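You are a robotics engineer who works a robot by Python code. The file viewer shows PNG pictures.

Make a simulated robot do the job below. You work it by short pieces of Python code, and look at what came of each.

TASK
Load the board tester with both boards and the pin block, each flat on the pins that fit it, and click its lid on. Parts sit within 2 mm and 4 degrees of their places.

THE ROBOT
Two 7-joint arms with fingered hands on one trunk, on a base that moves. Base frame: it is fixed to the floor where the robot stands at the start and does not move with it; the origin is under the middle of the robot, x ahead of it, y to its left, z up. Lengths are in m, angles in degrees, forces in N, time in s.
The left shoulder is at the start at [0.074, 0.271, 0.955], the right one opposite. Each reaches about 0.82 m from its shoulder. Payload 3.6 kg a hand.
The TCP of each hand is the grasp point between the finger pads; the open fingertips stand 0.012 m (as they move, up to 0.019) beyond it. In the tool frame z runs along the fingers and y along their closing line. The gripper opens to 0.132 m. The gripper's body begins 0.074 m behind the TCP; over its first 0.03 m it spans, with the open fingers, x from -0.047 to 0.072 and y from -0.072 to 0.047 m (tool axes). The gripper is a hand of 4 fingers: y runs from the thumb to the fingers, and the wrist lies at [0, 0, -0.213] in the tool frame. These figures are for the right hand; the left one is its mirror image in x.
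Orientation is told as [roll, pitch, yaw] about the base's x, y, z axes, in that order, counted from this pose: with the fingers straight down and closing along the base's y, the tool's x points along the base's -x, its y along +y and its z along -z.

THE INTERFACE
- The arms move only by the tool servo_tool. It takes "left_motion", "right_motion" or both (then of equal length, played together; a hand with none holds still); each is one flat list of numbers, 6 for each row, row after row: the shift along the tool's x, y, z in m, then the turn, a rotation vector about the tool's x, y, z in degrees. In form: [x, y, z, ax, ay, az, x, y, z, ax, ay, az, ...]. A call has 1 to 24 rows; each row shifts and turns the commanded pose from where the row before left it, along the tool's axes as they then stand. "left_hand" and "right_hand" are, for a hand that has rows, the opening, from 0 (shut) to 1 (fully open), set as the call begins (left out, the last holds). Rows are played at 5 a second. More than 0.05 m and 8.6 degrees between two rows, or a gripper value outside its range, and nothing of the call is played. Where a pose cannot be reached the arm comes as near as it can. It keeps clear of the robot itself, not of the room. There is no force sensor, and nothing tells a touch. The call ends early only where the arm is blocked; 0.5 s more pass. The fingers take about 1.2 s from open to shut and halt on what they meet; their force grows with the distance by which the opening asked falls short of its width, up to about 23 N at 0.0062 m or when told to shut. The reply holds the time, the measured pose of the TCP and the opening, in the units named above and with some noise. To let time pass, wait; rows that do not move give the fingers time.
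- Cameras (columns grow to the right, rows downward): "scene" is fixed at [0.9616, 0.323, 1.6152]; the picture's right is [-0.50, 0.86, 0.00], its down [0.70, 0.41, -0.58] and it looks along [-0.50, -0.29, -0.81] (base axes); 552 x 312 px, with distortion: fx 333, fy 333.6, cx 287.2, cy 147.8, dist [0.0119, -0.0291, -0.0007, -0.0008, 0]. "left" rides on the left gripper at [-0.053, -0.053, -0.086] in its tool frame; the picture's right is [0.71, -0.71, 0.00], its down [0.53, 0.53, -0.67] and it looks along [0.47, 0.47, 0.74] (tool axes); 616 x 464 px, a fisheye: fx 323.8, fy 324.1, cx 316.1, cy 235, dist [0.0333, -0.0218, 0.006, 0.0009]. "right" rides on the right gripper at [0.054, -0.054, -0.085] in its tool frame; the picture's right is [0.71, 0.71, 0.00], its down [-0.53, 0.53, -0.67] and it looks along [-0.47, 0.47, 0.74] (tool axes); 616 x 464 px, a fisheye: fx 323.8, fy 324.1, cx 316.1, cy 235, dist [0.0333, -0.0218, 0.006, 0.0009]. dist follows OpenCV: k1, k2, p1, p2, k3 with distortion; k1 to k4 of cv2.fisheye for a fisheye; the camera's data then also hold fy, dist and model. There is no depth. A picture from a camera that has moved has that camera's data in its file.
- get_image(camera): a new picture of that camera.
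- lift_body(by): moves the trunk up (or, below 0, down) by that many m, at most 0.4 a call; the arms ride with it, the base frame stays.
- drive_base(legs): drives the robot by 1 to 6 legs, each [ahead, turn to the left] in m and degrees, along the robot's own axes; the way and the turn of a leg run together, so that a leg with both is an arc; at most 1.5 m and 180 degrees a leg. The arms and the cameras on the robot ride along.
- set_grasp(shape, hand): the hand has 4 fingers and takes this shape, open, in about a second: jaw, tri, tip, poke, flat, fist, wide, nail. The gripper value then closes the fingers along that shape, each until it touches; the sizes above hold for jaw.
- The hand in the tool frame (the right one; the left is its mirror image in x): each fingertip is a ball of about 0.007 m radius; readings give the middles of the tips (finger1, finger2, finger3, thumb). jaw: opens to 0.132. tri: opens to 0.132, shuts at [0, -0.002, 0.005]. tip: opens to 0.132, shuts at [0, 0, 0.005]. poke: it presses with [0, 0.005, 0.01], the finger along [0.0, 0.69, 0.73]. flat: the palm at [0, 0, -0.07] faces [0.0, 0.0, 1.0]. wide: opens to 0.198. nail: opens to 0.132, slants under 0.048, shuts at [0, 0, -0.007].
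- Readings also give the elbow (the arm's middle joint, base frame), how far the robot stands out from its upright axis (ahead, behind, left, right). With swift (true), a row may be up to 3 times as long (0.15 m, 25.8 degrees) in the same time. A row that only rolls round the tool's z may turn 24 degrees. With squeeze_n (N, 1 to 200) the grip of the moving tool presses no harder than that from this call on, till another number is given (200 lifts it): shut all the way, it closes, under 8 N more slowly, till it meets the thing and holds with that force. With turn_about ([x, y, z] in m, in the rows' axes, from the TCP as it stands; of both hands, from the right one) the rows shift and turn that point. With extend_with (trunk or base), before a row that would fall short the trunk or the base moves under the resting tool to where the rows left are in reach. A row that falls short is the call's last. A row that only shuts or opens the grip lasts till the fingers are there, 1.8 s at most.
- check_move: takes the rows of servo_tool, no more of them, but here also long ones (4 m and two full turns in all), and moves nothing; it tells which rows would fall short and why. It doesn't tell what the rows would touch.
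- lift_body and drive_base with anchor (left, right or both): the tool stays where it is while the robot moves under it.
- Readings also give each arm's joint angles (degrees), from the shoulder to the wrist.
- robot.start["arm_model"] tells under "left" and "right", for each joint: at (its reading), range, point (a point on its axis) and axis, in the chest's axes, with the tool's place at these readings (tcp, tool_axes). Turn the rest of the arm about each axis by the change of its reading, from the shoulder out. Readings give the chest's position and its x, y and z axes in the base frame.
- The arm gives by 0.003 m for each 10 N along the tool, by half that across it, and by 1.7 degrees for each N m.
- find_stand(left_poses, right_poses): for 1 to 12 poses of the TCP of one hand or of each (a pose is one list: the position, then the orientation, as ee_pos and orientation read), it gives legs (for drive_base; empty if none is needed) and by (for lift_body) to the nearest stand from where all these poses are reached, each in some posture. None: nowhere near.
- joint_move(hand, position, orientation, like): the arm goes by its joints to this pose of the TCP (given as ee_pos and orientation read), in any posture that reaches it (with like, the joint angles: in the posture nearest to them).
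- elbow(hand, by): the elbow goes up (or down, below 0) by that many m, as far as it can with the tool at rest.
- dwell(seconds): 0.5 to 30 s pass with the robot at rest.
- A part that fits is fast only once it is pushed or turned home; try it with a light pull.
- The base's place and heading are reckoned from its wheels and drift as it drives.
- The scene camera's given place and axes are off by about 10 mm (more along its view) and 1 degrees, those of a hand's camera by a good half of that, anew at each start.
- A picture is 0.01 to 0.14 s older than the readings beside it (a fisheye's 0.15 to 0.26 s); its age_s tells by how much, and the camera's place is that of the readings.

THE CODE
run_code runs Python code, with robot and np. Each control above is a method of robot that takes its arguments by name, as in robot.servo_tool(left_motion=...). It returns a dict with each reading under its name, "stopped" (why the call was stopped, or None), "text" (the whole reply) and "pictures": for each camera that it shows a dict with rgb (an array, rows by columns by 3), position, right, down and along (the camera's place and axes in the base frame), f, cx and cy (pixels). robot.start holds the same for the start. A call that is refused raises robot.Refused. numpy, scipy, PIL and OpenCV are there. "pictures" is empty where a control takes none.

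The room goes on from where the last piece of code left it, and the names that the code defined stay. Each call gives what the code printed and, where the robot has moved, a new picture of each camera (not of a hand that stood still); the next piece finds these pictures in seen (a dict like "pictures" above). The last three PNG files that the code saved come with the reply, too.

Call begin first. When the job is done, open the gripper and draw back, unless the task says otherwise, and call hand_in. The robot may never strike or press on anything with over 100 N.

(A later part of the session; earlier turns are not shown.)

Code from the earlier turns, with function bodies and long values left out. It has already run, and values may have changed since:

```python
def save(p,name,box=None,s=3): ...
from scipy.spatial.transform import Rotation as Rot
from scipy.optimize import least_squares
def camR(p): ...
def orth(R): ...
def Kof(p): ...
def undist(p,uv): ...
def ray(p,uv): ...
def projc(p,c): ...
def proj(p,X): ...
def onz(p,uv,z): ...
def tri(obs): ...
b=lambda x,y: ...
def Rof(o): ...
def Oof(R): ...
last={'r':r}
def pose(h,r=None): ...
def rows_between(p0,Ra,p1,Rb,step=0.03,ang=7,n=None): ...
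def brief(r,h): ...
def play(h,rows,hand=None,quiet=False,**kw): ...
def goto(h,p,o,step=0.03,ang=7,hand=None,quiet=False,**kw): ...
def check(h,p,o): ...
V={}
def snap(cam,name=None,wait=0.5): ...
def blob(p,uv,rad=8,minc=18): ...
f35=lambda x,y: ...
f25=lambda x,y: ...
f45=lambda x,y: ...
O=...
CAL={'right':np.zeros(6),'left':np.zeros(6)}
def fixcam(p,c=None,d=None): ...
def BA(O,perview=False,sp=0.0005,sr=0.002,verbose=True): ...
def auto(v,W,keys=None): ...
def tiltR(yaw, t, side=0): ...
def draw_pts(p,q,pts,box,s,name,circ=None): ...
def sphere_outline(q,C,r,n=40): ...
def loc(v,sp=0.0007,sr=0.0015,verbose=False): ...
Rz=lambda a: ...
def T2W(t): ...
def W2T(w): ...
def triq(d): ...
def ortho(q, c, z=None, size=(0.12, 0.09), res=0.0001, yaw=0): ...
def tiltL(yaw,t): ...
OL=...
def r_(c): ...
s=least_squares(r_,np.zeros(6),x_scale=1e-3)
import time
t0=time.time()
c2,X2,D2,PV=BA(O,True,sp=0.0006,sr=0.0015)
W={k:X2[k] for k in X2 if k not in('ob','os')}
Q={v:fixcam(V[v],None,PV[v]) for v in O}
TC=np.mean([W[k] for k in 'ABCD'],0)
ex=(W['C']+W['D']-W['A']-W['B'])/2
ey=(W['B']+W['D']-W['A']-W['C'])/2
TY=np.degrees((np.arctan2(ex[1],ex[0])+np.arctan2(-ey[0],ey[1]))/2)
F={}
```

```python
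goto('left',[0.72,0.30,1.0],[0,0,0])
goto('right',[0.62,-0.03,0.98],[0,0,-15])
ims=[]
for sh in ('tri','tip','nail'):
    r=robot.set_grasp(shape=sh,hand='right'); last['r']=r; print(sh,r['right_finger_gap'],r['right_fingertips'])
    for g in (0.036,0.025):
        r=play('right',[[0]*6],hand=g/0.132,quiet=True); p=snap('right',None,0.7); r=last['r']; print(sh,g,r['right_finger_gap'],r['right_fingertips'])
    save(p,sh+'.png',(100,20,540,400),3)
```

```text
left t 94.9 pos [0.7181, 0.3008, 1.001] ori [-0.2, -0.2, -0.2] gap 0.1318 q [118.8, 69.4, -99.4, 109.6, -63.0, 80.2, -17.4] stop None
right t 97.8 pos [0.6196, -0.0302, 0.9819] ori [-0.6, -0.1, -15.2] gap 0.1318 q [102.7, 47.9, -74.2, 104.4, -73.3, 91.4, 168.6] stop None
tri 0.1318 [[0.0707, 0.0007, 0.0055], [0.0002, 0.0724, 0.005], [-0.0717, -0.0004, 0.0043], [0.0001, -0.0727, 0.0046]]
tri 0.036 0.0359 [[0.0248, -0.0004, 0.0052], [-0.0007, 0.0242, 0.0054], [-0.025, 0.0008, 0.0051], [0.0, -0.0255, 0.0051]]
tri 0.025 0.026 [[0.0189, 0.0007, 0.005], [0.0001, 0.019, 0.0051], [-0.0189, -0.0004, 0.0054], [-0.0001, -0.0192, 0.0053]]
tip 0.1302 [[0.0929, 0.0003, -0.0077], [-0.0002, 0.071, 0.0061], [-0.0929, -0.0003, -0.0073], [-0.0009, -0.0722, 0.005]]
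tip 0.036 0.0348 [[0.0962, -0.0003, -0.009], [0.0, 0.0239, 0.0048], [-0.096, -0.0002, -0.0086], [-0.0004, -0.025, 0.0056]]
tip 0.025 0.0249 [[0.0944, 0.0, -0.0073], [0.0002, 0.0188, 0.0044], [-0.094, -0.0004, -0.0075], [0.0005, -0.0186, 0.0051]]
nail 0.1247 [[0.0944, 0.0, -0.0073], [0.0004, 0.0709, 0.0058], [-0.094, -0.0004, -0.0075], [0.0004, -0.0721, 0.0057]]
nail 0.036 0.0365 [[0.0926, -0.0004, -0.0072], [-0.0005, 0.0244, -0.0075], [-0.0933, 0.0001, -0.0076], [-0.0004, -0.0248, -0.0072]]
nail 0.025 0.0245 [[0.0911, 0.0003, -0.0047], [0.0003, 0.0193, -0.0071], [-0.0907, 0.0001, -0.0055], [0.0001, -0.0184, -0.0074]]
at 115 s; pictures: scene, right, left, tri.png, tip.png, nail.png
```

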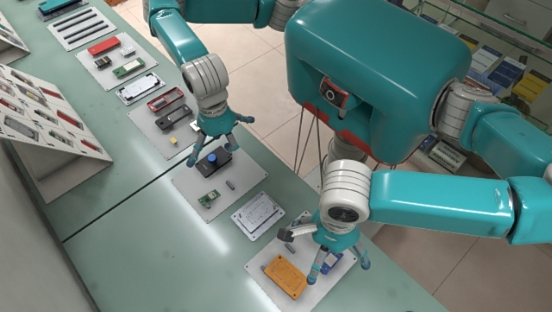

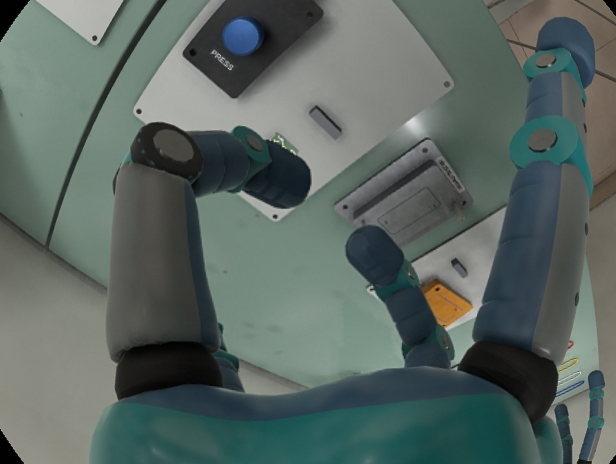

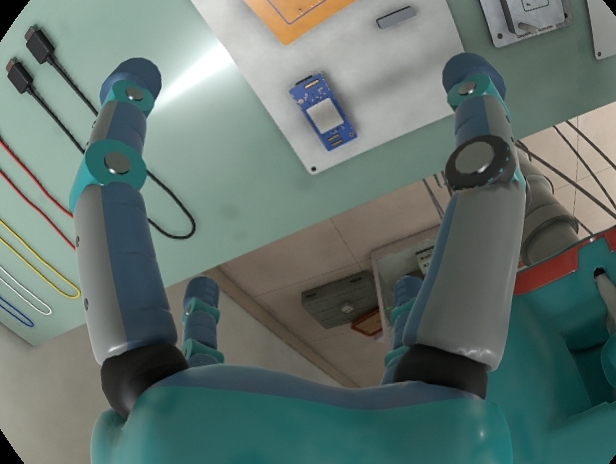

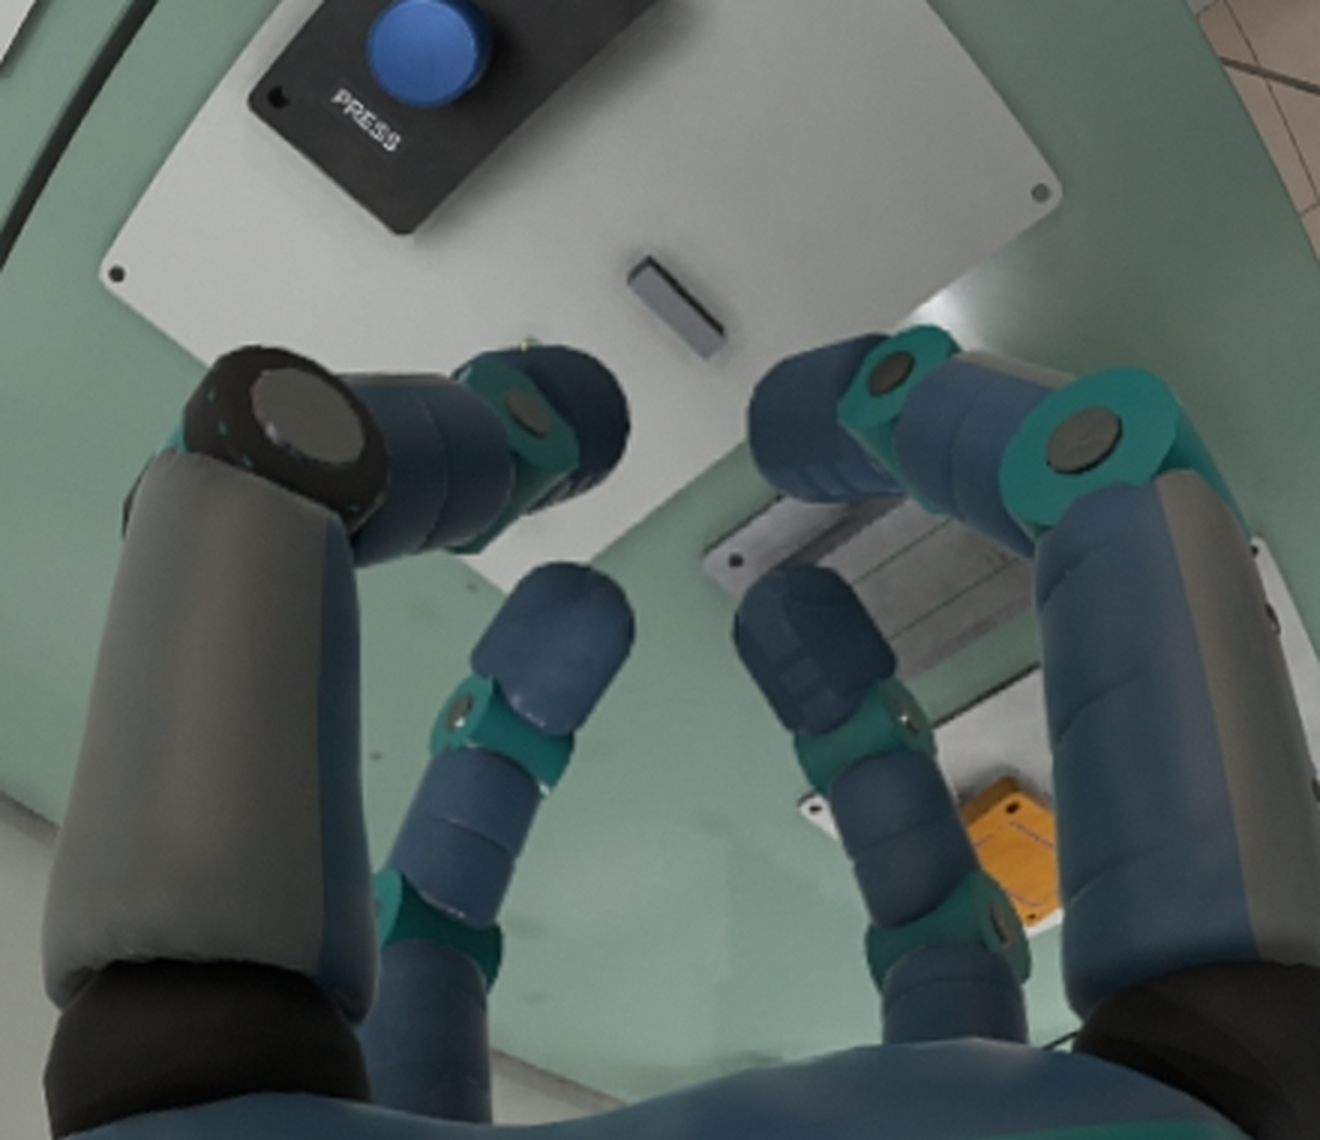

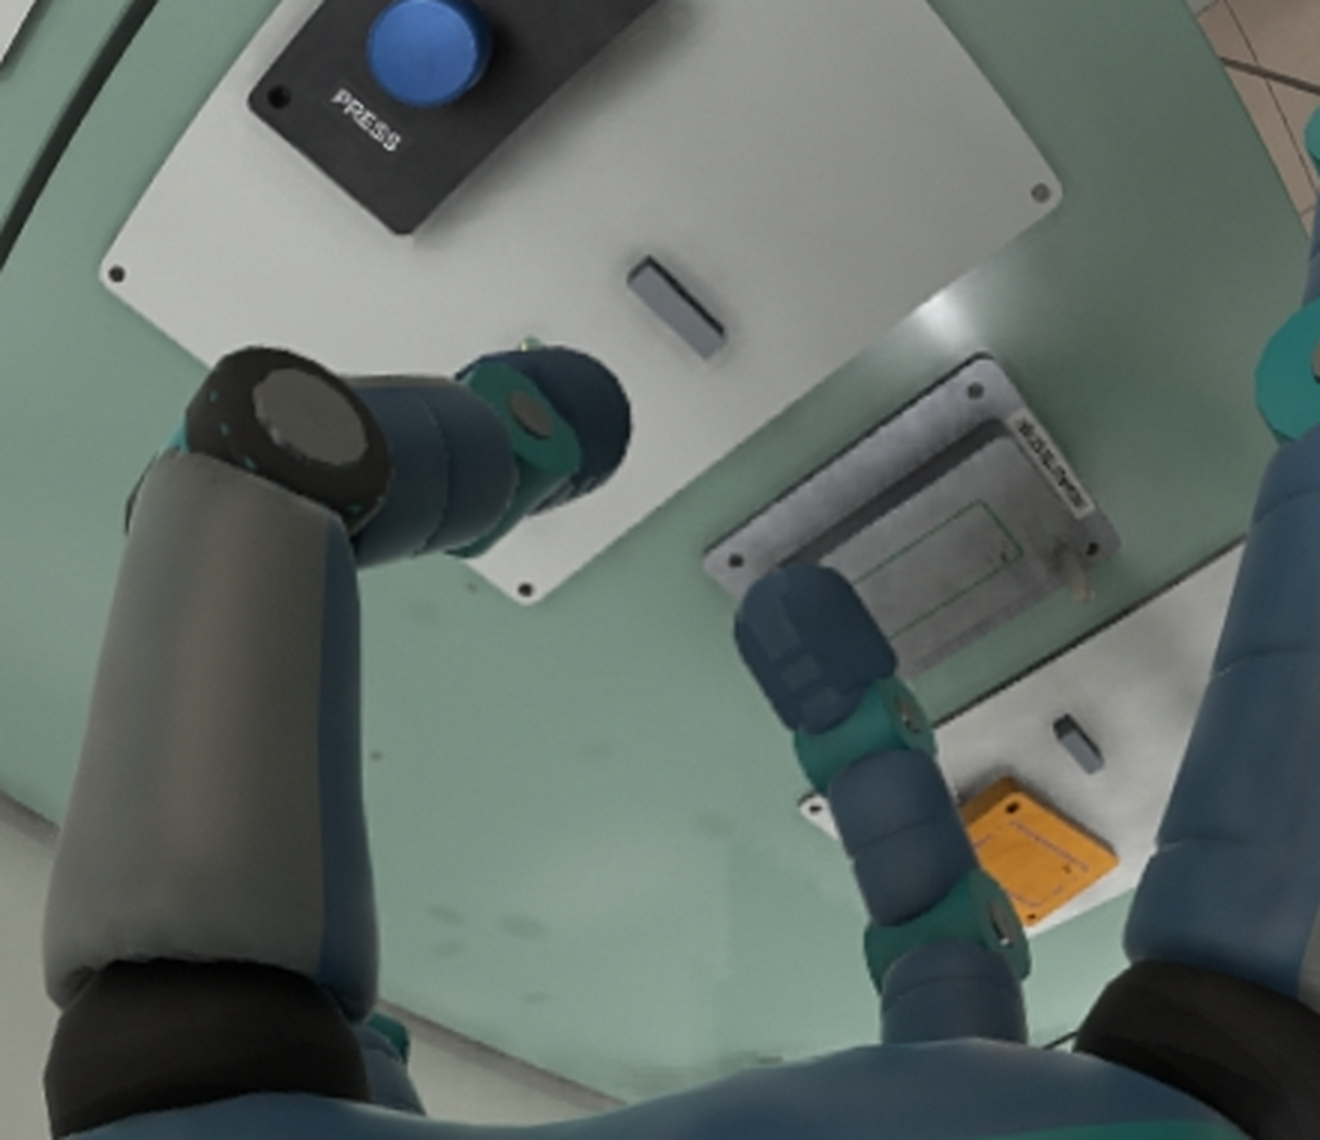

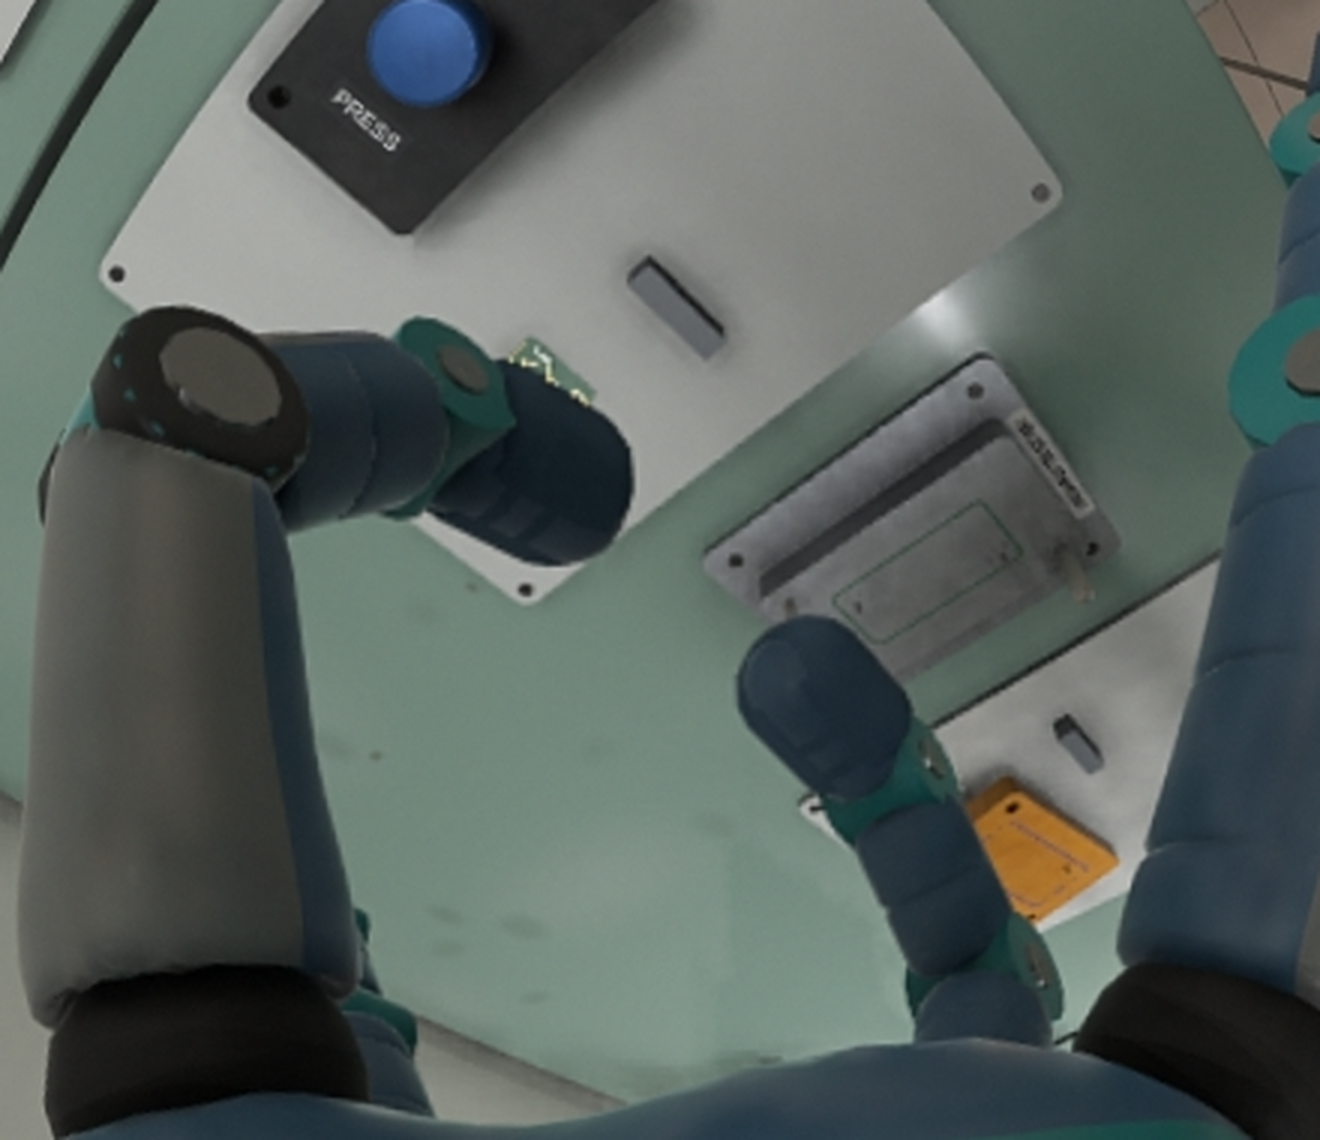

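```python
goto('right',[0.64,-0.03,0.97],[0,0,50])
def frame_from_cam(h,cpos,along,down_hint=(0,0,1)):
    # tool pose that puts the camera at cpos looking along 'along', picture-down near down_hint
    p=[V[v] for v in V if V[v]['cam']==h][0]; q=fixcam(p); P0,Rt=pose(h,p['prev'])
    Rtc=Rt.T@camR(q); ptc=Rt.T@(q['position']-P0)
    a=np.array(along,float);a/=np.linalg.norm(a); d=np.array(down_hint,float); d-=a*(d@a); d/=np.linalg.norm(d)
    Rc=np.c_[np.cross(d,a),d,a]; R=orth(Rc@Rtc.T)
    return np.array(cpos)-R@ptc,R
PR,RR=pose('right')
u=Rz(TY)@np.array([0,1,0.])
pp,R=frame_from_cam('left',PR+0.27*u+[0,0,0.01],-u+[0,0,-0.15]); print(pp,Oof(R)); print(check('left',pp,R))
print([ (PR+RR@np.array(t)).round(3) for t in last['r']['right_fingertips']])
```

```text
right t 117.5 pos [0.6404, -0.0286, 0.9678] ori [0.2, -0.1, 50.2] gap 0.0245 q [97.4, 44.8, -69.8, 100.1, -77.9, 94.2, 101.2] stop None
[0.68   0.1176 0.9515] [ 29.9342  26.2355 125.3827]
every row is in reach
left fingertips at the last pose, as now bent (base frame): [[0.641, 0.167, 0.916], [0.619, 0.09, 0.981], [0.717, 0.06, 0.981], [0.74, 0.138, 0.916]]
[array([ 0.582, -0.098,  0.972]), array([ 0.625, -0.017,  0.975]), array([0.698, 0.041, 0.973]), array([ 0.654, -0.04 ,  0.975])]
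at 118 s; pictures: scene, right
```

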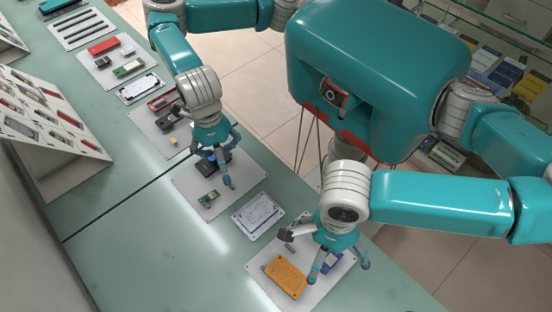

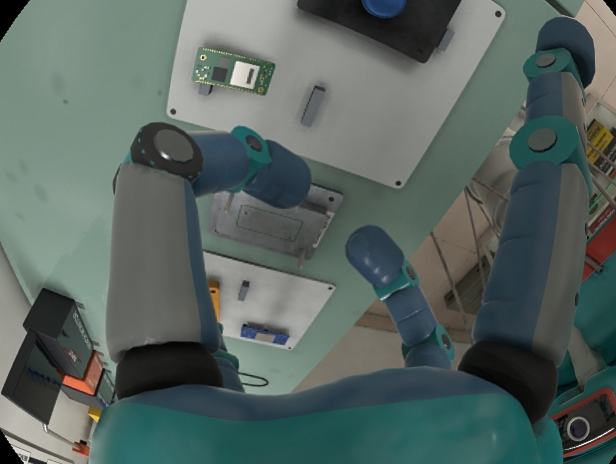

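```python
pp,R=frame_from_cam('left',PR+0.305*u+[0,0,0.01],-u+[0,0,-0.15]); print(check('left',pp,R))
goto('left',pp+0.06*u,R); goto('left',pp,R)
def side(name,s=8,half=(70,60),X=None,cam='left',wait=0.7):
    p=snap(cam,None,wait); q=fixcam(p)
    if X is None: X=pose('right')[0]
    uv=proj(q,X)[0]; box=(int(uv[0]-half[0]),int(uv[1]-half[1]),int(uv[0]+half[0]),int(uv[1]+half[1]))
    save(p,name,box,s); return p
pn=side('nail.png')
r=robot.set_grasp(shape='tip',hand='right') if False else None
```

```text
every row is in reach
left fingertips at the last pose, as now bent (base frame): [[0.651, 0.201, 0.916], [0.628, 0.123, 0.981], [0.727, 0.094, 0.981], [0.75, 0.171, 0.916]]
left t 121.6 pos [0.7051, 0.2071, 0.9526] ori [29.8, 26.2, 125.6] gap 0.1318 q [115.2, 69.2, -113.9, 110.1, -31.3, 40.3, 72.1] stop None
left t 122.4 pos [0.6915, 0.1522, 0.9508] ori [29.6, 26.2, 125.3] gap 0.1318 q [116.7, 60.2, -113.0, 108.9, -31.3, 34.9, 78.2] stop None
at 123 s; pictures: scene, left, nail.png
```

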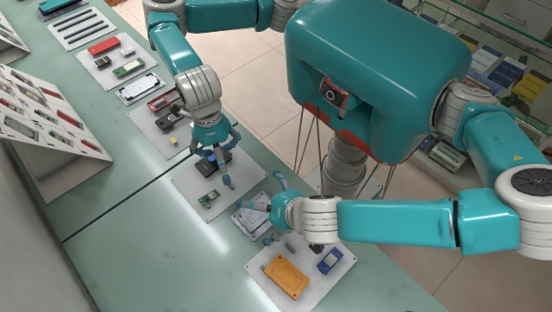

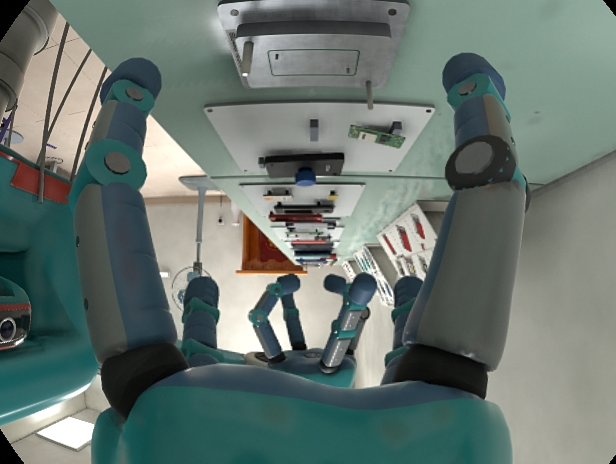

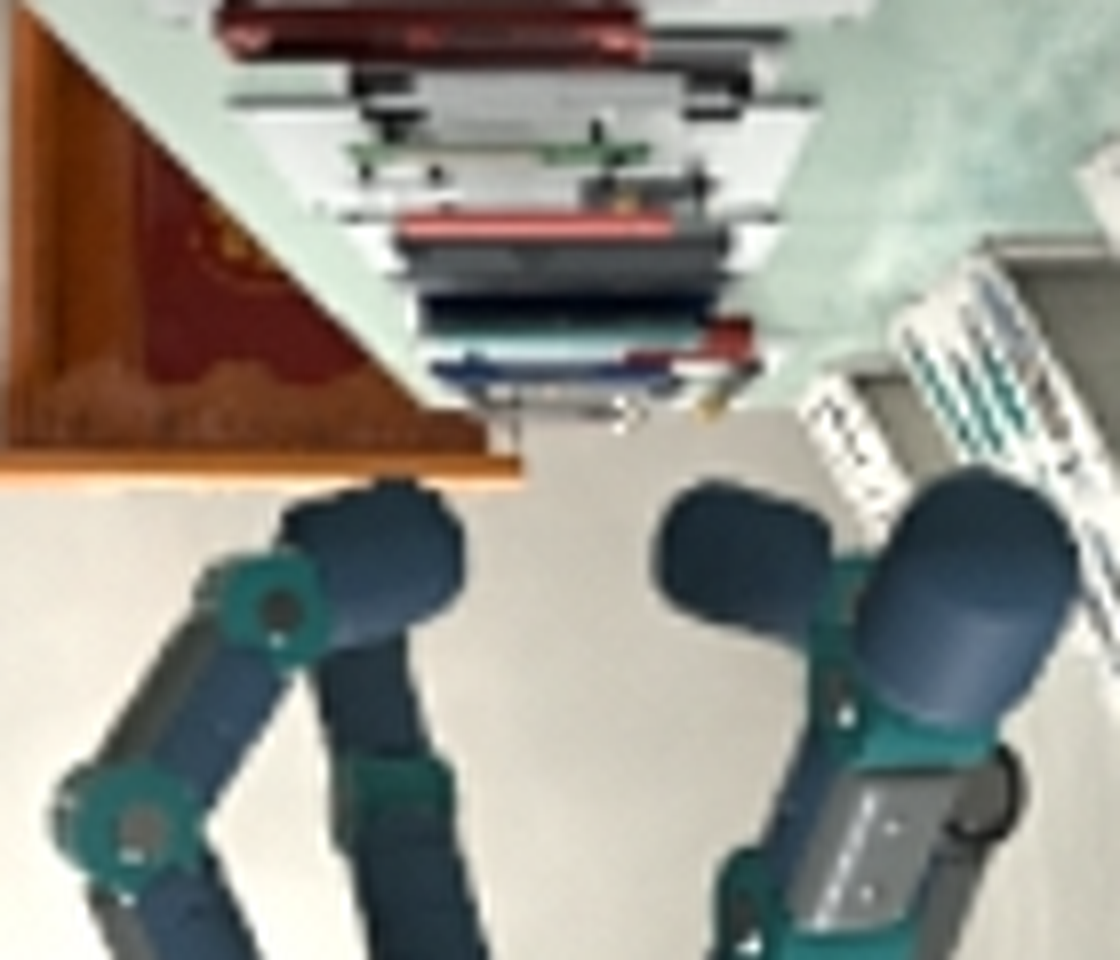

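```python
goto('left',pp+0.10*u+[0,0,0.03],R)
TIPS_OPEN=np.array([[0.073,0,0.005],[0,0.073,0.005],[-0.073,0,0.005],[0,-0.073,0.005]])
for cy,cz,el in [(0.235,0.935,25),(0.22,0.945,25),(0.22,0.94,15),(0.21,0.95,35),(0.22,0.925,5)]:
    a=Rz(TY)@np.array([0,-np.cos(np.radians(el)),-np.sin(np.radians(el))])
    p_,R_=frame_from_cam('left',T2W([0,cy,cz]),a)
    print(cy,cz,el,W2T(p_),Oof(R_)); print(W2T(p_+TIPS_OPEN@R_.T)); print(check('left',p_,R_).split('\n')[0])
```

```text
left t 124.3 pos [0.7193, 0.2465, 0.9813] ori [30.3, 26.1, 125.2] gap 0.1318 q [115.3, 75.7, -111.4, 107.6, -30.2, 49.6, 68.9] stop None
0.235 0.935 25 [-0.0033  0.1287  0.8762] [ 16.5675  15.4673 120.5848]
[[ 0.0481  0.0788  0.8911]
 [-0.0551  0.0794  0.8916]
 [-0.0548  0.1748  0.8521]
 [ 0.0484  0.1742  0.8515]]
every row is in reach
0.22 0.945 25 [-0.0033  0.1137  0.8862] [ 16.5675  15.4673 120.5848]
[[ 0.0481  0.0638  0.9011]
 [-0.0551  0.0644  0.9016]
 [-0.0548  0.1598  0.8621]
 [ 0.0484  0.1592  0.8615]]
every row is in reach
0.22 0.94 15 [-0.0033  0.1051  0.9006] [ 24.4487  22.133  123.1326]
[[ 0.0481  0.0586  0.9238]
 [-0.0551  0.0593  0.9243]
 [-0.0548  0.1463  0.8688]
 [ 0.0484  0.1456  0.8683]]
every row is in reach
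0.21 0.95 35 [-0.0033  0.1156  0.8736] [  9.188    8.541  119.0452]
[[ 0.0481  0.0638  0.8796]
 [-0.0551  0.0643  0.8803]
 [-0.0548  0.1651  0.8579]
 [ 0.0484  0.1646  0.8572]]
every row is in reach
0.22 0.925 5 [-0.0033  0.1     0.9061] [ 33.0879  28.384  126.8302]
[[ 0.0481  0.0582  0.9371]
 [-0.0551  0.059   0.9375]
 [-0.0548  0.1351  0.8677]
 [ 0.0484  0.1343  0.8674]]
every row is in reach
at 124 s; pictures: scene, left
```

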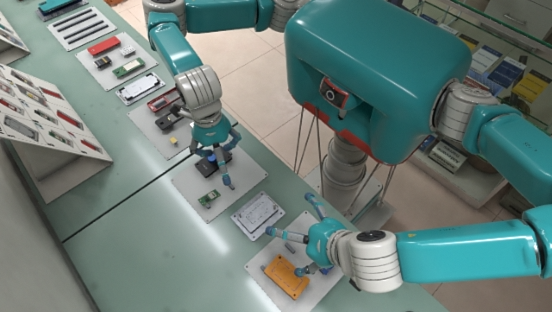

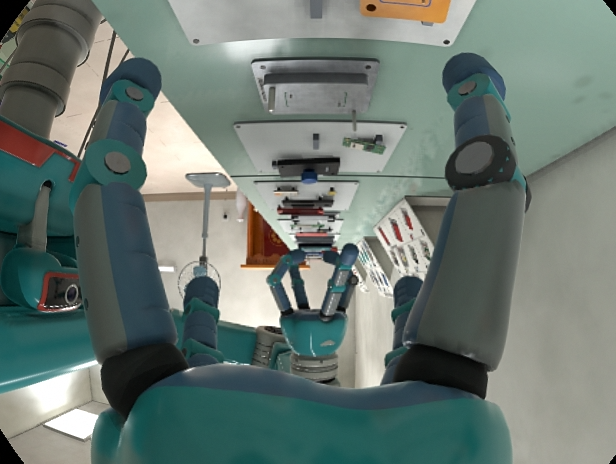

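```python
el=20; a=Rz(TY)@np.array([0,-np.cos(np.radians(el)),-np.sin(np.radians(el))])
OBS_L=frame_from_cam('left',T2W([0,0.275,0.945]),a); print(W2T(OBS_L[0]+TIPS_OPEN@OBS_L[1].T))
goto('left',*OBS_L)
goto('right',T2W([0,-0.05,0.93]),[0,0,110],quiet=True)
goto('right',T2W([0,0,0.90]),[0,0,TY+180],hand=0.036/0.132)
goto('right',T2W([0,0,0.875]),[0,0,TY+180])
def toolpose(v):
    # true tool pose from the located camera
    P0,Rt=pose(V[v]['cam'],V[v]['prev']); q0=fixcam(V[v]); q=Q[v]
    dR=camR(q)@camR(q0).T
    return q['position']+dR@(P0-q0['position']),dR@Rt
def wmove(h,d,rv=(0,0,0),n=1,frame='T',quiet=True,**kw):
    # relative move given in tester axes
    P0,Rt=pose(h); M=Rz(TY) if frame=='T' else np.eye(3)
    Rb=Rot.from_rotvec(np.radians(M@np.array(rv,float))).as_matrix()@Rt
    return play(h,rows_between(P0,Rt,P0+M@np.array(d,float),Rb,n=n),quiet=quiet,**kw)
snap('right','x',1.0); loc('x',verbose=True); print(W2T(pose('right')[0])*1000,W2T(toolpose('x')[0])*1000)
for d in [(0.5,0,0)]*3+[(-0.5,0,0)]*3+[(0,0.5,0)]*3+[(0,-0.5,0)]*3+[(0,0,-0.5)]*4:
    wmove('right',np.array(d)/1000); a1=W2T(pose('right')[0])*1000
    snap('right','x',0.5); loc('x'); print(d,a1.round(2),(W2T(pose('right')[0])*1000).round(2),(W2T(toolpose('x')[0])*1000).round(2),last['r']['right_orientation'],len(O['x']))
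```

```text
[[ 0.0481  0.1156  0.9148]
 [-0.0551  0.1162  0.9154]
 [-0.0548  0.2078  0.8677]
 [ 0.0484  0.2072  0.8671]]
left t 125.3 pos [0.7217, 0.2553, 0.8946] ori [20.4, 19.1, 121.9] gap 0.1318 q [115.6, 67.7, -121.6, 109.6, -41.6, 40.7, 74.9] stop None
right t 130.0 pos [0.6783, 0.0983, 0.8994] ori [0.3, -0.3, 163.6] gap 0.0353 q [95.9, 19.5, -72.0, 80.7, -87.3, 91.6, -8.6] stop None
right t 130.8 pos [0.6806, 0.0967, 0.8762] ori [-0.1, 0.0, 163.8] gap 0.0353 q [93.8, 19.1, -73.6, 80.6, -89.4, 89.3, -8.9] stop None
x ['A', 'C', 'D', 'R2', 'R4'] d [-0.3248  0.6231 -0.9955] [-0.0157 -0.0229 -0.0552] res 0.19476756302293552
[  1.8662  -0.5055 876.4   ] [  1.3718   0.0323 875.3903]
(0.5, 0, 0) [  1.87  -0.51 876.3 ] [  1.87  -0.51 876.3 ] [  1.38  -0.04 875.29] [0.0, -0.1, 163.7] 5
(0.5, 0, 0) [  1.84  -0.41 876.3 ] [  1.84  -0.41 876.3 ] [  1.31   0.09 875.38] [0.0, -0.1, 163.7] 5
(0.5, 0, 0) [  2.14   1.04 877.1 ] [  2.36   1.   877.2 ] [  2.49   0.96 877.64] [-0.1, 0.1, 163.8] 5
(-0.5, 0, 0) [  1.85   0.95 876.8 ] [  1.85   0.95 876.7 ] [  1.98   0.89 877.13] [-0.1, 0.1, 163.8] 5
(-0.5, 0, 0) [  2.36  -0.05 877.6 ] [  2.48  -0.12 877.7 ] [  2.27   0.74 877.33] [-0.1, 0.1, 163.8] 5
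(-0.5, 0, 0) [  0.9   -0.06 876.2 ] [  0.75   0.1  876.2 ] [  0.76  -0.17 876.36] [-0.1, 0.1, 163.8] 5
(0, 0.5, 0) [  0.75   0.1  876.3 ] [  0.75   0.1  876.3 ] [  0.75  -0.17 876.49] [-0.1, 0.1, 163.8] 5
(0, 0.5, 0) [  0.75   0.1  876.2 ] [  0.87   0.04 876.3 ] [  0.88  -0.18 876.45] [-0.1, 0.1, 163.8] 5
(0, 0.5, 0) [  0.81   0.96 876.9 ] [  1.29   1.1  875.3 ] [  1.74   0.52 873.93] [-0.1, 0.1, 163.8] 5
(0, -0.5, 0) [  1.39   1.13 875.4 ] [  1.41   1.03 875.4 ] [  1.79   0.39 874.27] [-0.1, 0.1, 163.8] 5
(0, -0.5, 0) [ -0.66   1.36 875.5 ] [ -0.63   1.26 875.4 ] [ -0.18   2.07 876.43] [-0.1, 0.1, 163.8] 5
(0, -0.5, 0) [  1.32   0.27 876.2 ] [  1.32   0.27 876.  ] [  1.08   0.12 876.76] [-0.1, 0.1, 163.8] 5
(0, 0, -0.5) [  0.92   1.3  876.  ] [  0.89   1.4  875.8 ] [  0.99   1.71 876.09] [-0.1, 0.1, 163.8] 5
(0, 0, -0.5) [  1.27   0.46 875.7 ] [  1.3    0.37 875.6 ] [  1.32   0.63 875.86] [-0.1, 0.1, 163.8] 5
(0, 0, -0.5) [  0.87   0.04 876.1 ] [  0.9   -0.06 876.  ] [  1.02   0.1  874.69] [-0.1, 0.1, 163.8] 5
(0, 0, -0.5) [  0.34   0.09 875.7 ] [  1.3    0.37 873.2 ] [  1.38   0.49 871.78] [-0.1, 0.1, 163.8] 5
at 147 s; pictures: scene, right, left
```

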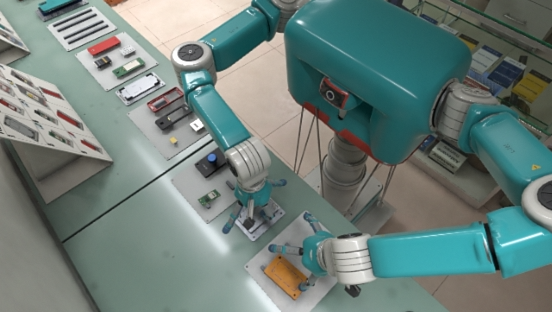

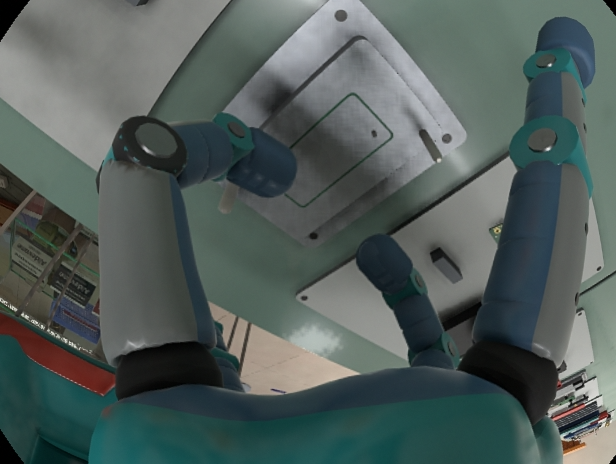

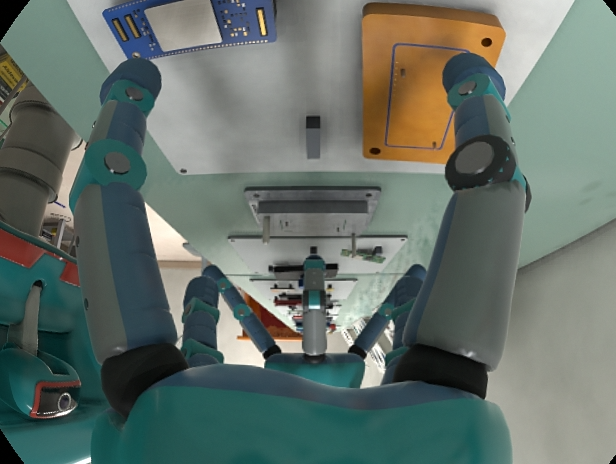

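```python
wmove('right',[0,0,0.03]); wmove('left',[0,0,0.03])
r=robot.lift_body(by=0.11,anchor='both'); last['r']=r; print(r['text'])
def rep(tag='',h='right',wait=0.5):
    snap(h,'x',wait); loc('x'); tp=toolpose('x'); print(tag,(W2T(pose(h)[0])*1000).round(2),(W2T(tp[0])*1000).round(2),Oof(tp[1]).round(2),last['r']['chest position'],len(O['x']))
rep()
for by in (-0.005,-0.002,-0.002,-0.001,-0.001,0.002,0.005):
    try:
        r=robot.lift_body(by=by); last['r']=r; rep(by)
    except robot.Refused as e: print(by,'refused',e)
print(r['text'])
```

```text
time: 150.2
left_ee_pos: [0.7218, 0.2562, 0.9257]
left_orientation: [20.4, 19.2, 121.9]
left_finger_gap: 0.1318
left_shape: jaw
left_fingertips: [[-0.073, -0.0009, 0.0052], [-0.0001, 0.0725, 0.0049], [0.073, 0.0004, 0.0053], [-0.0001, -0.0735, 0.0049]]
left_joint angles: [102.8, 60.5, -122.7, 104.7, -42.5, 32.3, 70.0]
left_elbow: [0.6368, 0.5476, 1.2954]
right_ee_pos: [0.679, 0.0974, 0.9033]
right_orientation: [-0.1, 0.1, 163.8]
right_finger_gap: 0.0353
right_shape: nail
right_fingertips: [[0.0911, 0.0003, -0.0047], [0.0001, 0.025, -0.0061], [-0.0907, 0.0001, -0.0055], [-0.0005, -0.0257, -0.0062]]
right_joint angles: [85.3, 14.9, -80.3, 75.9, -94.3, 81.3, -11.4]
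right_elbow: [0.5211, -0.1438, 1.1644]
trunk travel left (down, up): [-0.459, 0.216]
robot x, y, heading: [0.2406, 0.1846, -15.0]
stands out: [0.545, 0.26, 0.53, 0.345]
chest position: [0.2466, 0.1849, 1.1805]
chest axes: [[0.9653, -0.2605, -0.0195], [0.2606, 0.9654, 0.0], [0.0188, -0.0051, 0.9998]]
 [  1.04  -0.54 902.8 ] [  1.32   0.71 902.36] [ -0.15   0.12 163.84] [0.2467, 0.1849, 1.1805] 4
-0.005 [ -0.11   0.89 899.4 ] [ -0.84   1.61 899.14] [ -0.09   0.18 163.72] [0.2475, 0.184, 1.1775] 5
-0.002 [ -0.03  -0.44 896.1 ] [ -0.71   0.06 896.21] [ -0.11   0.1  163.85] [0.2464, 0.1846, 1.1732] 5
-0.002 [  0.51   0.55 894.2 ] [ -0.64   1.29 893.92] [ -0.09   0.14 163.75] [0.2479, 0.1844, 1.1724] 5
-0.001 [ -0.15  -0.37 892.9 ] [ -0.25  -1.38 892.45] [ -0.06   0.14 163.77] [0.2469, 0.1851, 1.1739] 5
-0.001 [ -0.78  -0.03 893.8 ] [ -0.56   0.71 893.32] [ -0.08   0.19 163.82] [0.2469, 0.1851, 1.1737] 5
0.002 [ -0.33  -0.11 894.  ] [ -0.61   0.87 893.68] [ -0.11   0.13 163.71] [0.2469, 0.1851, 1.1735] 5
0.005 [ -0.33  -0.11 899.2 ] [ -0.48  -0.63 899.6 ] [ -0.07   0.12 163.72] [0.2463, 0.1851, 1.1755] 5
time: 159.5
left_ee_pos: [0.7226, 0.2565, 0.9218]
left_orientation: [20.4, 19.1, 121.9]
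left_finger_gap: 0.1318
left_shape: jaw
left_fingertips: [[-0.073, -0.0009, 0.0052], [-0.0001, 0.0725, 0.0049], [0.073, 0.0004, 0.0053], [-0.0001, -0.0735, 0.0049]]
left_joint angles: [53.6, 59.1, -53.0, 104.7, -85.6, 70.5, 93.1]
left_elbow: [0.611, 0.6071, 1.1097]
right_ee_pos: [0.6786, 0.0977, 0.8992]
right_orientation: [-0.1, 0.1, 163.8]
right_finger_gap: 0.0353
right_shape: nail
right_fingertips: [[0.0911, 0.0003, -0.0047], [0.0001, 0.025, -0.0061], [-0.0907, 0.0001, -0.0055], [-0.0005, -0.0257, -0.0062]]
right_joint angles: [89.2, 15.5, -85.1, 76.2, -89.4, 77.4, -11.1]
right_elbow: [0.5218, -0.1374, 1.1735]
trunk travel left (down, up): [-0.455, 0.22]
robot x, y, heading: [0.2407, 0.1846, -15.0]
stands out: [0.546, 0.26, 0.574, 0.345]
chest position: [0.2465, 0.1851, 1.1755]
chest axes: [[0.9652, -0.2606, -0.0213], [0.2606, 0.9654, 0.0], [0.0205, -0.0055, 0.9998]]
at 160 s; pictures: scene, right, left
```

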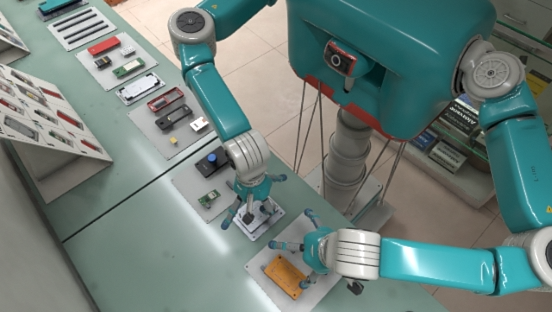

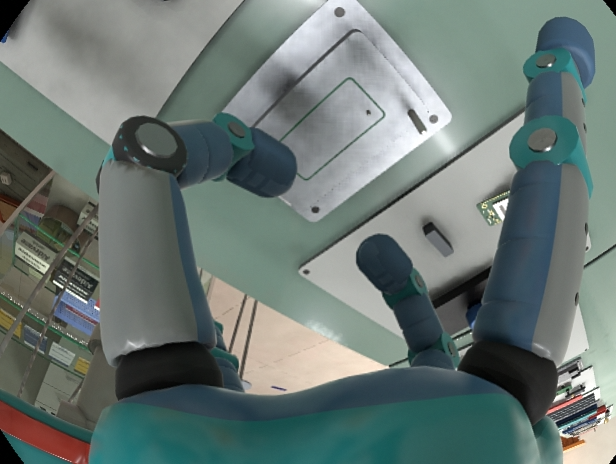

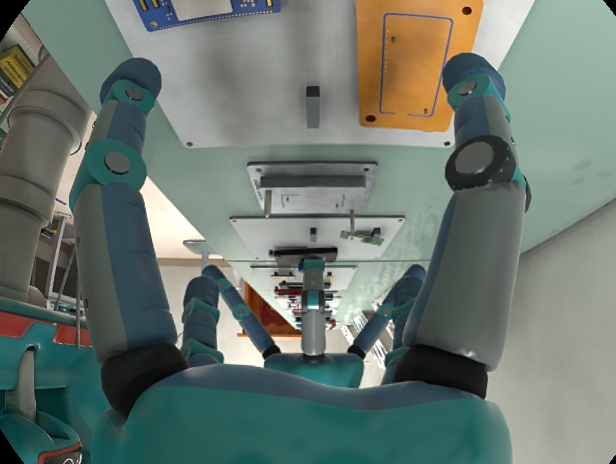

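```python
def rep(tag='',h='right',wait=0.5):
    snap(h,'x',wait); loc('x'); tp=toolpose('x'); print(tag,(W2T(pose(h)[0])*1000).round(2),(W2T(tp[0])*1000).round(2),Oof(tp[1]).round(2),last['r'][h+'_joint angles'],last['r']['time'],len(O['x']))
wmove('right',[0,0,-0.01],n=3)
for i in range(4): rep('hold',wait=1.0)
for k in range(2):
    for i in range(7):
        wmove('right',[0,0,-0.002],n=2); rep('down')
    wmove('right',[0,0,0.014],n=3); rep('up')
```

```text
hold [ -0.    -0.53 890.1 ] [ -0.14  -0.66 890.12] [ -0.07   0.17 163.74] [88.5, 15.0, -85.7, 75.4, -90.0, 76.7, -11.4] 162.4 5
hold [ -0.    -0.53 890.1 ] [ -0.18  -0.67 890.07] [ -0.07   0.17 163.73] [88.5, 15.0, -85.7, 75.4, -90.0, 76.7, -11.4] 163.4 5
hold [ -0.    -0.53 890.1 ] [ -0.2   -0.65 890.06] [ -0.07   0.17 163.74] [88.5, 15.0, -85.7, 75.4, -90.0, 76.7, -11.4] 164.4 5
hold [ -0.    -0.53 890.1 ] [ -0.19  -0.66 890.08] [ -0.07   0.17 163.73] [88.5, 15.0, -85.7, 75.4, -90.0, 76.7, -11.4] 165.4 5
down [ -0.18   1.5  888.6 ] [ -1.37   1.51 888.74] [ -0.1    0.09 163.65] [88.3, 14.8, -85.8, 75.1, -90.2, 76.6, -11.4] 166.6 5
down [ -0.4   -0.24 886.6 ] [ -0.49  -0.17 886.39] [ -0.06   0.15 163.88] [88.1, 14.8, -85.9, 75.3, -90.3, 76.4, -11.4] 167.8 5
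down [  0.02   0.1  884.1 ] [  0.86   0.85 884.21] [ -0.05   0.19 163.76] [87.9, 14.6, -86.1, 75.0, -90.5, 76.2, -11.5] 169.1 5
down [  1.18  -0.29 882.8 ] [  0.92  -0.5  882.62] [ -0.1    0.14 163.88] [87.8, 14.5, -86.1, 74.7, -90.5, 76.1, -11.7] 170.2 5
down [ -0.33  -0.11 880.4 ] [ -1.05   0.69 879.84] [ -0.05   0.12 163.85] [87.6, 14.4, -86.3, 74.8, -90.7, 75.9, -11.5] 171.3 6
down [  0.94  -0.88 877.5 ] [  0.69  -0.84 876.95] [ -0.19   0.15 163.76] [87.4, 14.4, -86.4, 74.6, -90.8, 75.8, -11.7] 172.5 6
down [  0.7    1.34 876.3 ] [  0.94   0.75 875.88] [ -0.02   0.17 163.8 ] [87.3, 14.2, -86.5, 74.6, -91.0, 75.6, -11.6] 173.9 5
up [  1.21  -1.12 889.4 ] [  1.74  -0.78 888.11] [ -0.13   0.15 163.71] [88.5, 15.1, -85.7, 75.6, -90.0, 76.8, -11.2] 175.4 5
down [  0.44  -0.61 887.5 ] [  1.76  -0.38 887.63] [ -0.06   0.18 163.79] [88.3, 15.0, -85.8, 75.5, -90.2, 76.6, -11.3] 176.7 5
down [  1.21  -0.39 886.1 ] [  0.38  -0.72 886.36] [ -0.05   0.11 163.74] [88.1, 14.9, -85.9, 75.3, -90.3, 76.4, -11.4] 177.9 5
down [ -0.06  -0.34 883.2 ] [  0.61  -0.06 882.63] [ -0.12   0.15 163.71] [88.0, 14.7, -86.0, 75.1, -90.4, 76.3, -11.5] 179.3 5
down [  1.14  -0.51 883.2 ] [  1.69  -0.86 882.91] [ -0.09   0.18 163.82] [87.8, 14.8, -86.1, 75.2, -90.5, 76.1, -11.5] 180.5 5
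down [ -0.18  -0.28 879.5 ] [  0.27  -1.2  879.54] [ -0.06   0.19 163.71] [87.6, 14.5, -86.3, 74.7, -90.7, 75.9, -11.7] 181.8 5
down [  1.28   0.05 878.9 ] [  0.95   0.84 879.03] [ -0.07   0.15 163.66] [87.4, 14.5, -86.4, 74.7, -90.8, 75.8, -11.7] 182.9 5
down [  1.27   0.46 876.6 ] [  1.25   0.32 876.72] [ -0.06   0.1  163.72] [87.3, 14.3, -86.5, 74.5, -91.0, 75.6, -11.7] 184.2 5
up [ -1.07  -2.21 890.8 ] [ -0.92  -3.06 890.17] [ -0.05   0.17 163.79] [88.5, 15.3, -85.7, 75.9, -90.0, 76.8, -11.1] 185.7 5
at 186 s; pictures: scene, right
```

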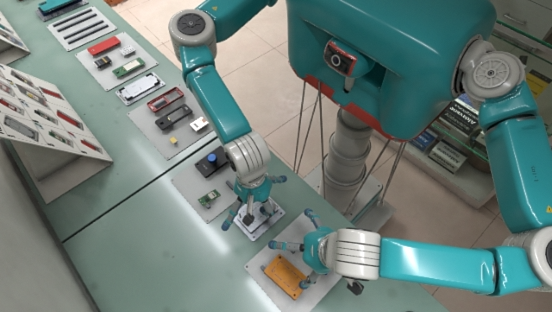

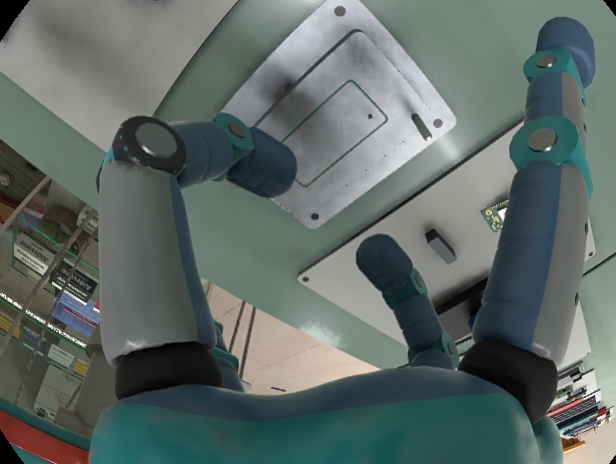

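```python
CMD={'right':[T2W([0.0004,-0.0002,0.890]),Rof([-0.07,0.12,163.77])],'left':list(pose('left'))}
def play(h,rows,hand=None,quiet=False,blend=0.12,**kw):
    for i in range(0,len(rows),24):
        a={h+'_motion':[float(x) for row in rows[i:i+24] for x in row]}
        if hand is not None: a[h+'_hand']=float(hand)
        r=robot.servo_tool(**a,**kw); last['r']=r
        p,R=CMD[h]
        for row in rows[i:i+24]:
            p=p+R@np.array(row[:3]); R=R@Rot.from_rotvec(np.radians(row[3:])).as_matrix()
        CMD[h]=[p,R]
        if r['stopped']:
            print(r['text']); CMD[h]=list(pose(h)); break
    pm,Rm=pose(h); p,R=CMD[h]
    if np.linalg.norm(pm-p)>0.006: print('!! measured-commanded',(pm-p)*1000)
    if blend and np.abs(rows).max()>0:
        CMD[h]=[p+blend*(pm-p),Rot.from_rotvec(blend*Rot.from_matrix(Rm@R.T).as_rotvec()).as_matrix()@R]
    if not quiet: brief(r,h)
    return r
def goto(h,p,o,step=0.03,ang=7,hand=None,quiet=False,n=None,**kw):
    p0,Ra=CMD[h]; Rb=Rof(o) if np.ndim(o)==1 else o
    return play(h,rows_between(p0,Ra,np.array(p,float),Rb,step,ang,n),hand,quiet,**kw)
def wmove(h,d,rv=(0,0,0),n=1,quiet=True,about=None,**kw):
    P0,Rt=CMD[h]; M=Rz(TY); dR=Rot.from_rotvec(np.radians(M@np.array(rv,float))).as_matrix()
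    P1=P0+M@np.array(d,float)
    if about is not None: P1=P1+(dR-np.eye(3))@(P0-about)
    return play(h,rows_between(P0,Rt,P1,dR@Rt,n=n),quiet=quiet,**kw)
def grip(h,gap,wait=0.5,**kw):
    r=play(h,[[0]*6],hand=np.clip(gap/0.132,0,1),quiet=True,blend=0,**kw)
    if wait: last['r']=robot.dwell(seconds=wait)
    r=last['r']; print('gap',r[h+'_finger_gap'],r[h+'_fingertips'])
goto('left',*OBS_L)
grip('right',0.024)
goto('right',T2W([0,0,0.848]),[0,0,TY+180],step=0.008)
def rep(tag='',h='right',wait=0.5,name='x'):
    snap(h,name,wait); loc(name); tp=toolpose(name); ft=np.array(last['r'][h+'_fingertips'])
    print(tag,'cmd',(W2T(CMD[h][0])*1000).round(1),'read',(W2T(pose(h)[0])*1000).round(1),'true',(W2T(tp[0])*1000).round(2),Oof(tp[1]).round(2),'tips',(ft[[1,3],1:]*1000).round(1).tolist(),len(O[name]))
rep()
for i in range(8):
    wmove('right',[0,0,-0.0015],n=2,blend=0); rep()
save(V['x'],'a.png',(180,80,480,340),4)
side('b.png',8,(60,45))
```

```text
left t 186.4 pos [0.7221, 0.2532, 0.894] ori [20.4, 18.7, 121.9] gap 0.1318 q [51.9, 57.4, -54.6, 102.9, -87.7, 68.9, 91.9] stop None
gap 0.0236 [[0.0919, -0.0005, -0.0059], [0.0004, 0.0194, -0.0073], [-0.0917, -0.0002, -0.0063], [0.0002, -0.0192, -0.0075]]
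right t 189.6 pos [0.6776, 0.0969, 0.8498] ori [-0.1, 0.1, 163.8] gap 0.0236 q [84.9, 12.8, -88.2, 72.4, -92.6, 73.5, -12.3] stop None
 cmd [ -0.2  -0.1 848.2] read [ -1.5  -1.  850. ] true [ -0.81  -1.18 849.41] [ -0.1    0.1  163.66] tips [[19.4, -7.3], [-19.2, -7.5]] 6
 cmd [ -0.2  -0.1 846.7] read [ -0.3   0.  847.5] true [ -0.45  -0.5  847.6 ] [ -0.06   0.08 163.74] tips [[19.4, -7.3], [-19.2, -7.5]] 6
 cmd [ -0.2  -0.1 845.2] read [  1.    0.6 846.3] true [  0.46   0.61 845.61] [ -0.09   0.18 163.79] tips [[19.4, -7.3], [-19.2, -7.5]] 6
 cmd [ -0.2  -0.1 843.7] read [  0.2  -0.6 843.6] true [  0.37  -0.87 842.44] [ -0.04   0.22 163.72] tips [[19.4, -7.3], [-19.2, -7.5]] 6
 cmd [ -0.2  -0.1 842.2] read [  0.2  -0.7 843.3] true [  0.96  -1.33 843.11] [ -0.04   0.22 163.74] tips [[19.4, -7.3], [-19.2, -7.5]] 6
 cmd [ -0.2  -0.1 840.7] read [  0.2   0.8 840.6] true [ -0.26   1.42 840.24] [ -0.09   0.09 163.75] tips [[19.4, -7.3], [-19.2, -7.5]] 6
 cmd [ -0.2  -0.1 839.2] read [ -0.1  -0.3 840.6] true [ -0.69  -0.63 839.98] [ -0.04   0.2  163.7 ] tips [[19.4, -7.3], [-19.2, -7.5]] 6
 cmd [ -0.2  -0.1 837.7] read [  1.2  -1.5 839.8] true [  0.58  -2.8  838.63] [ -0.06   0.17 163.75] tips [[19.4, -7.3], [-19.2, -7.5]] 6
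 cmd [ -0.2  -0.1 836.2] read [  0.1  -0.4 836.5] true [  0.37   0.59 836.67] [ -0.1    0.12 163.74] tips [[19.4, -7.3], [-19.2, -7.5]] 6
at 200 s; pictures: scene, right, left, a.png, b.png
```

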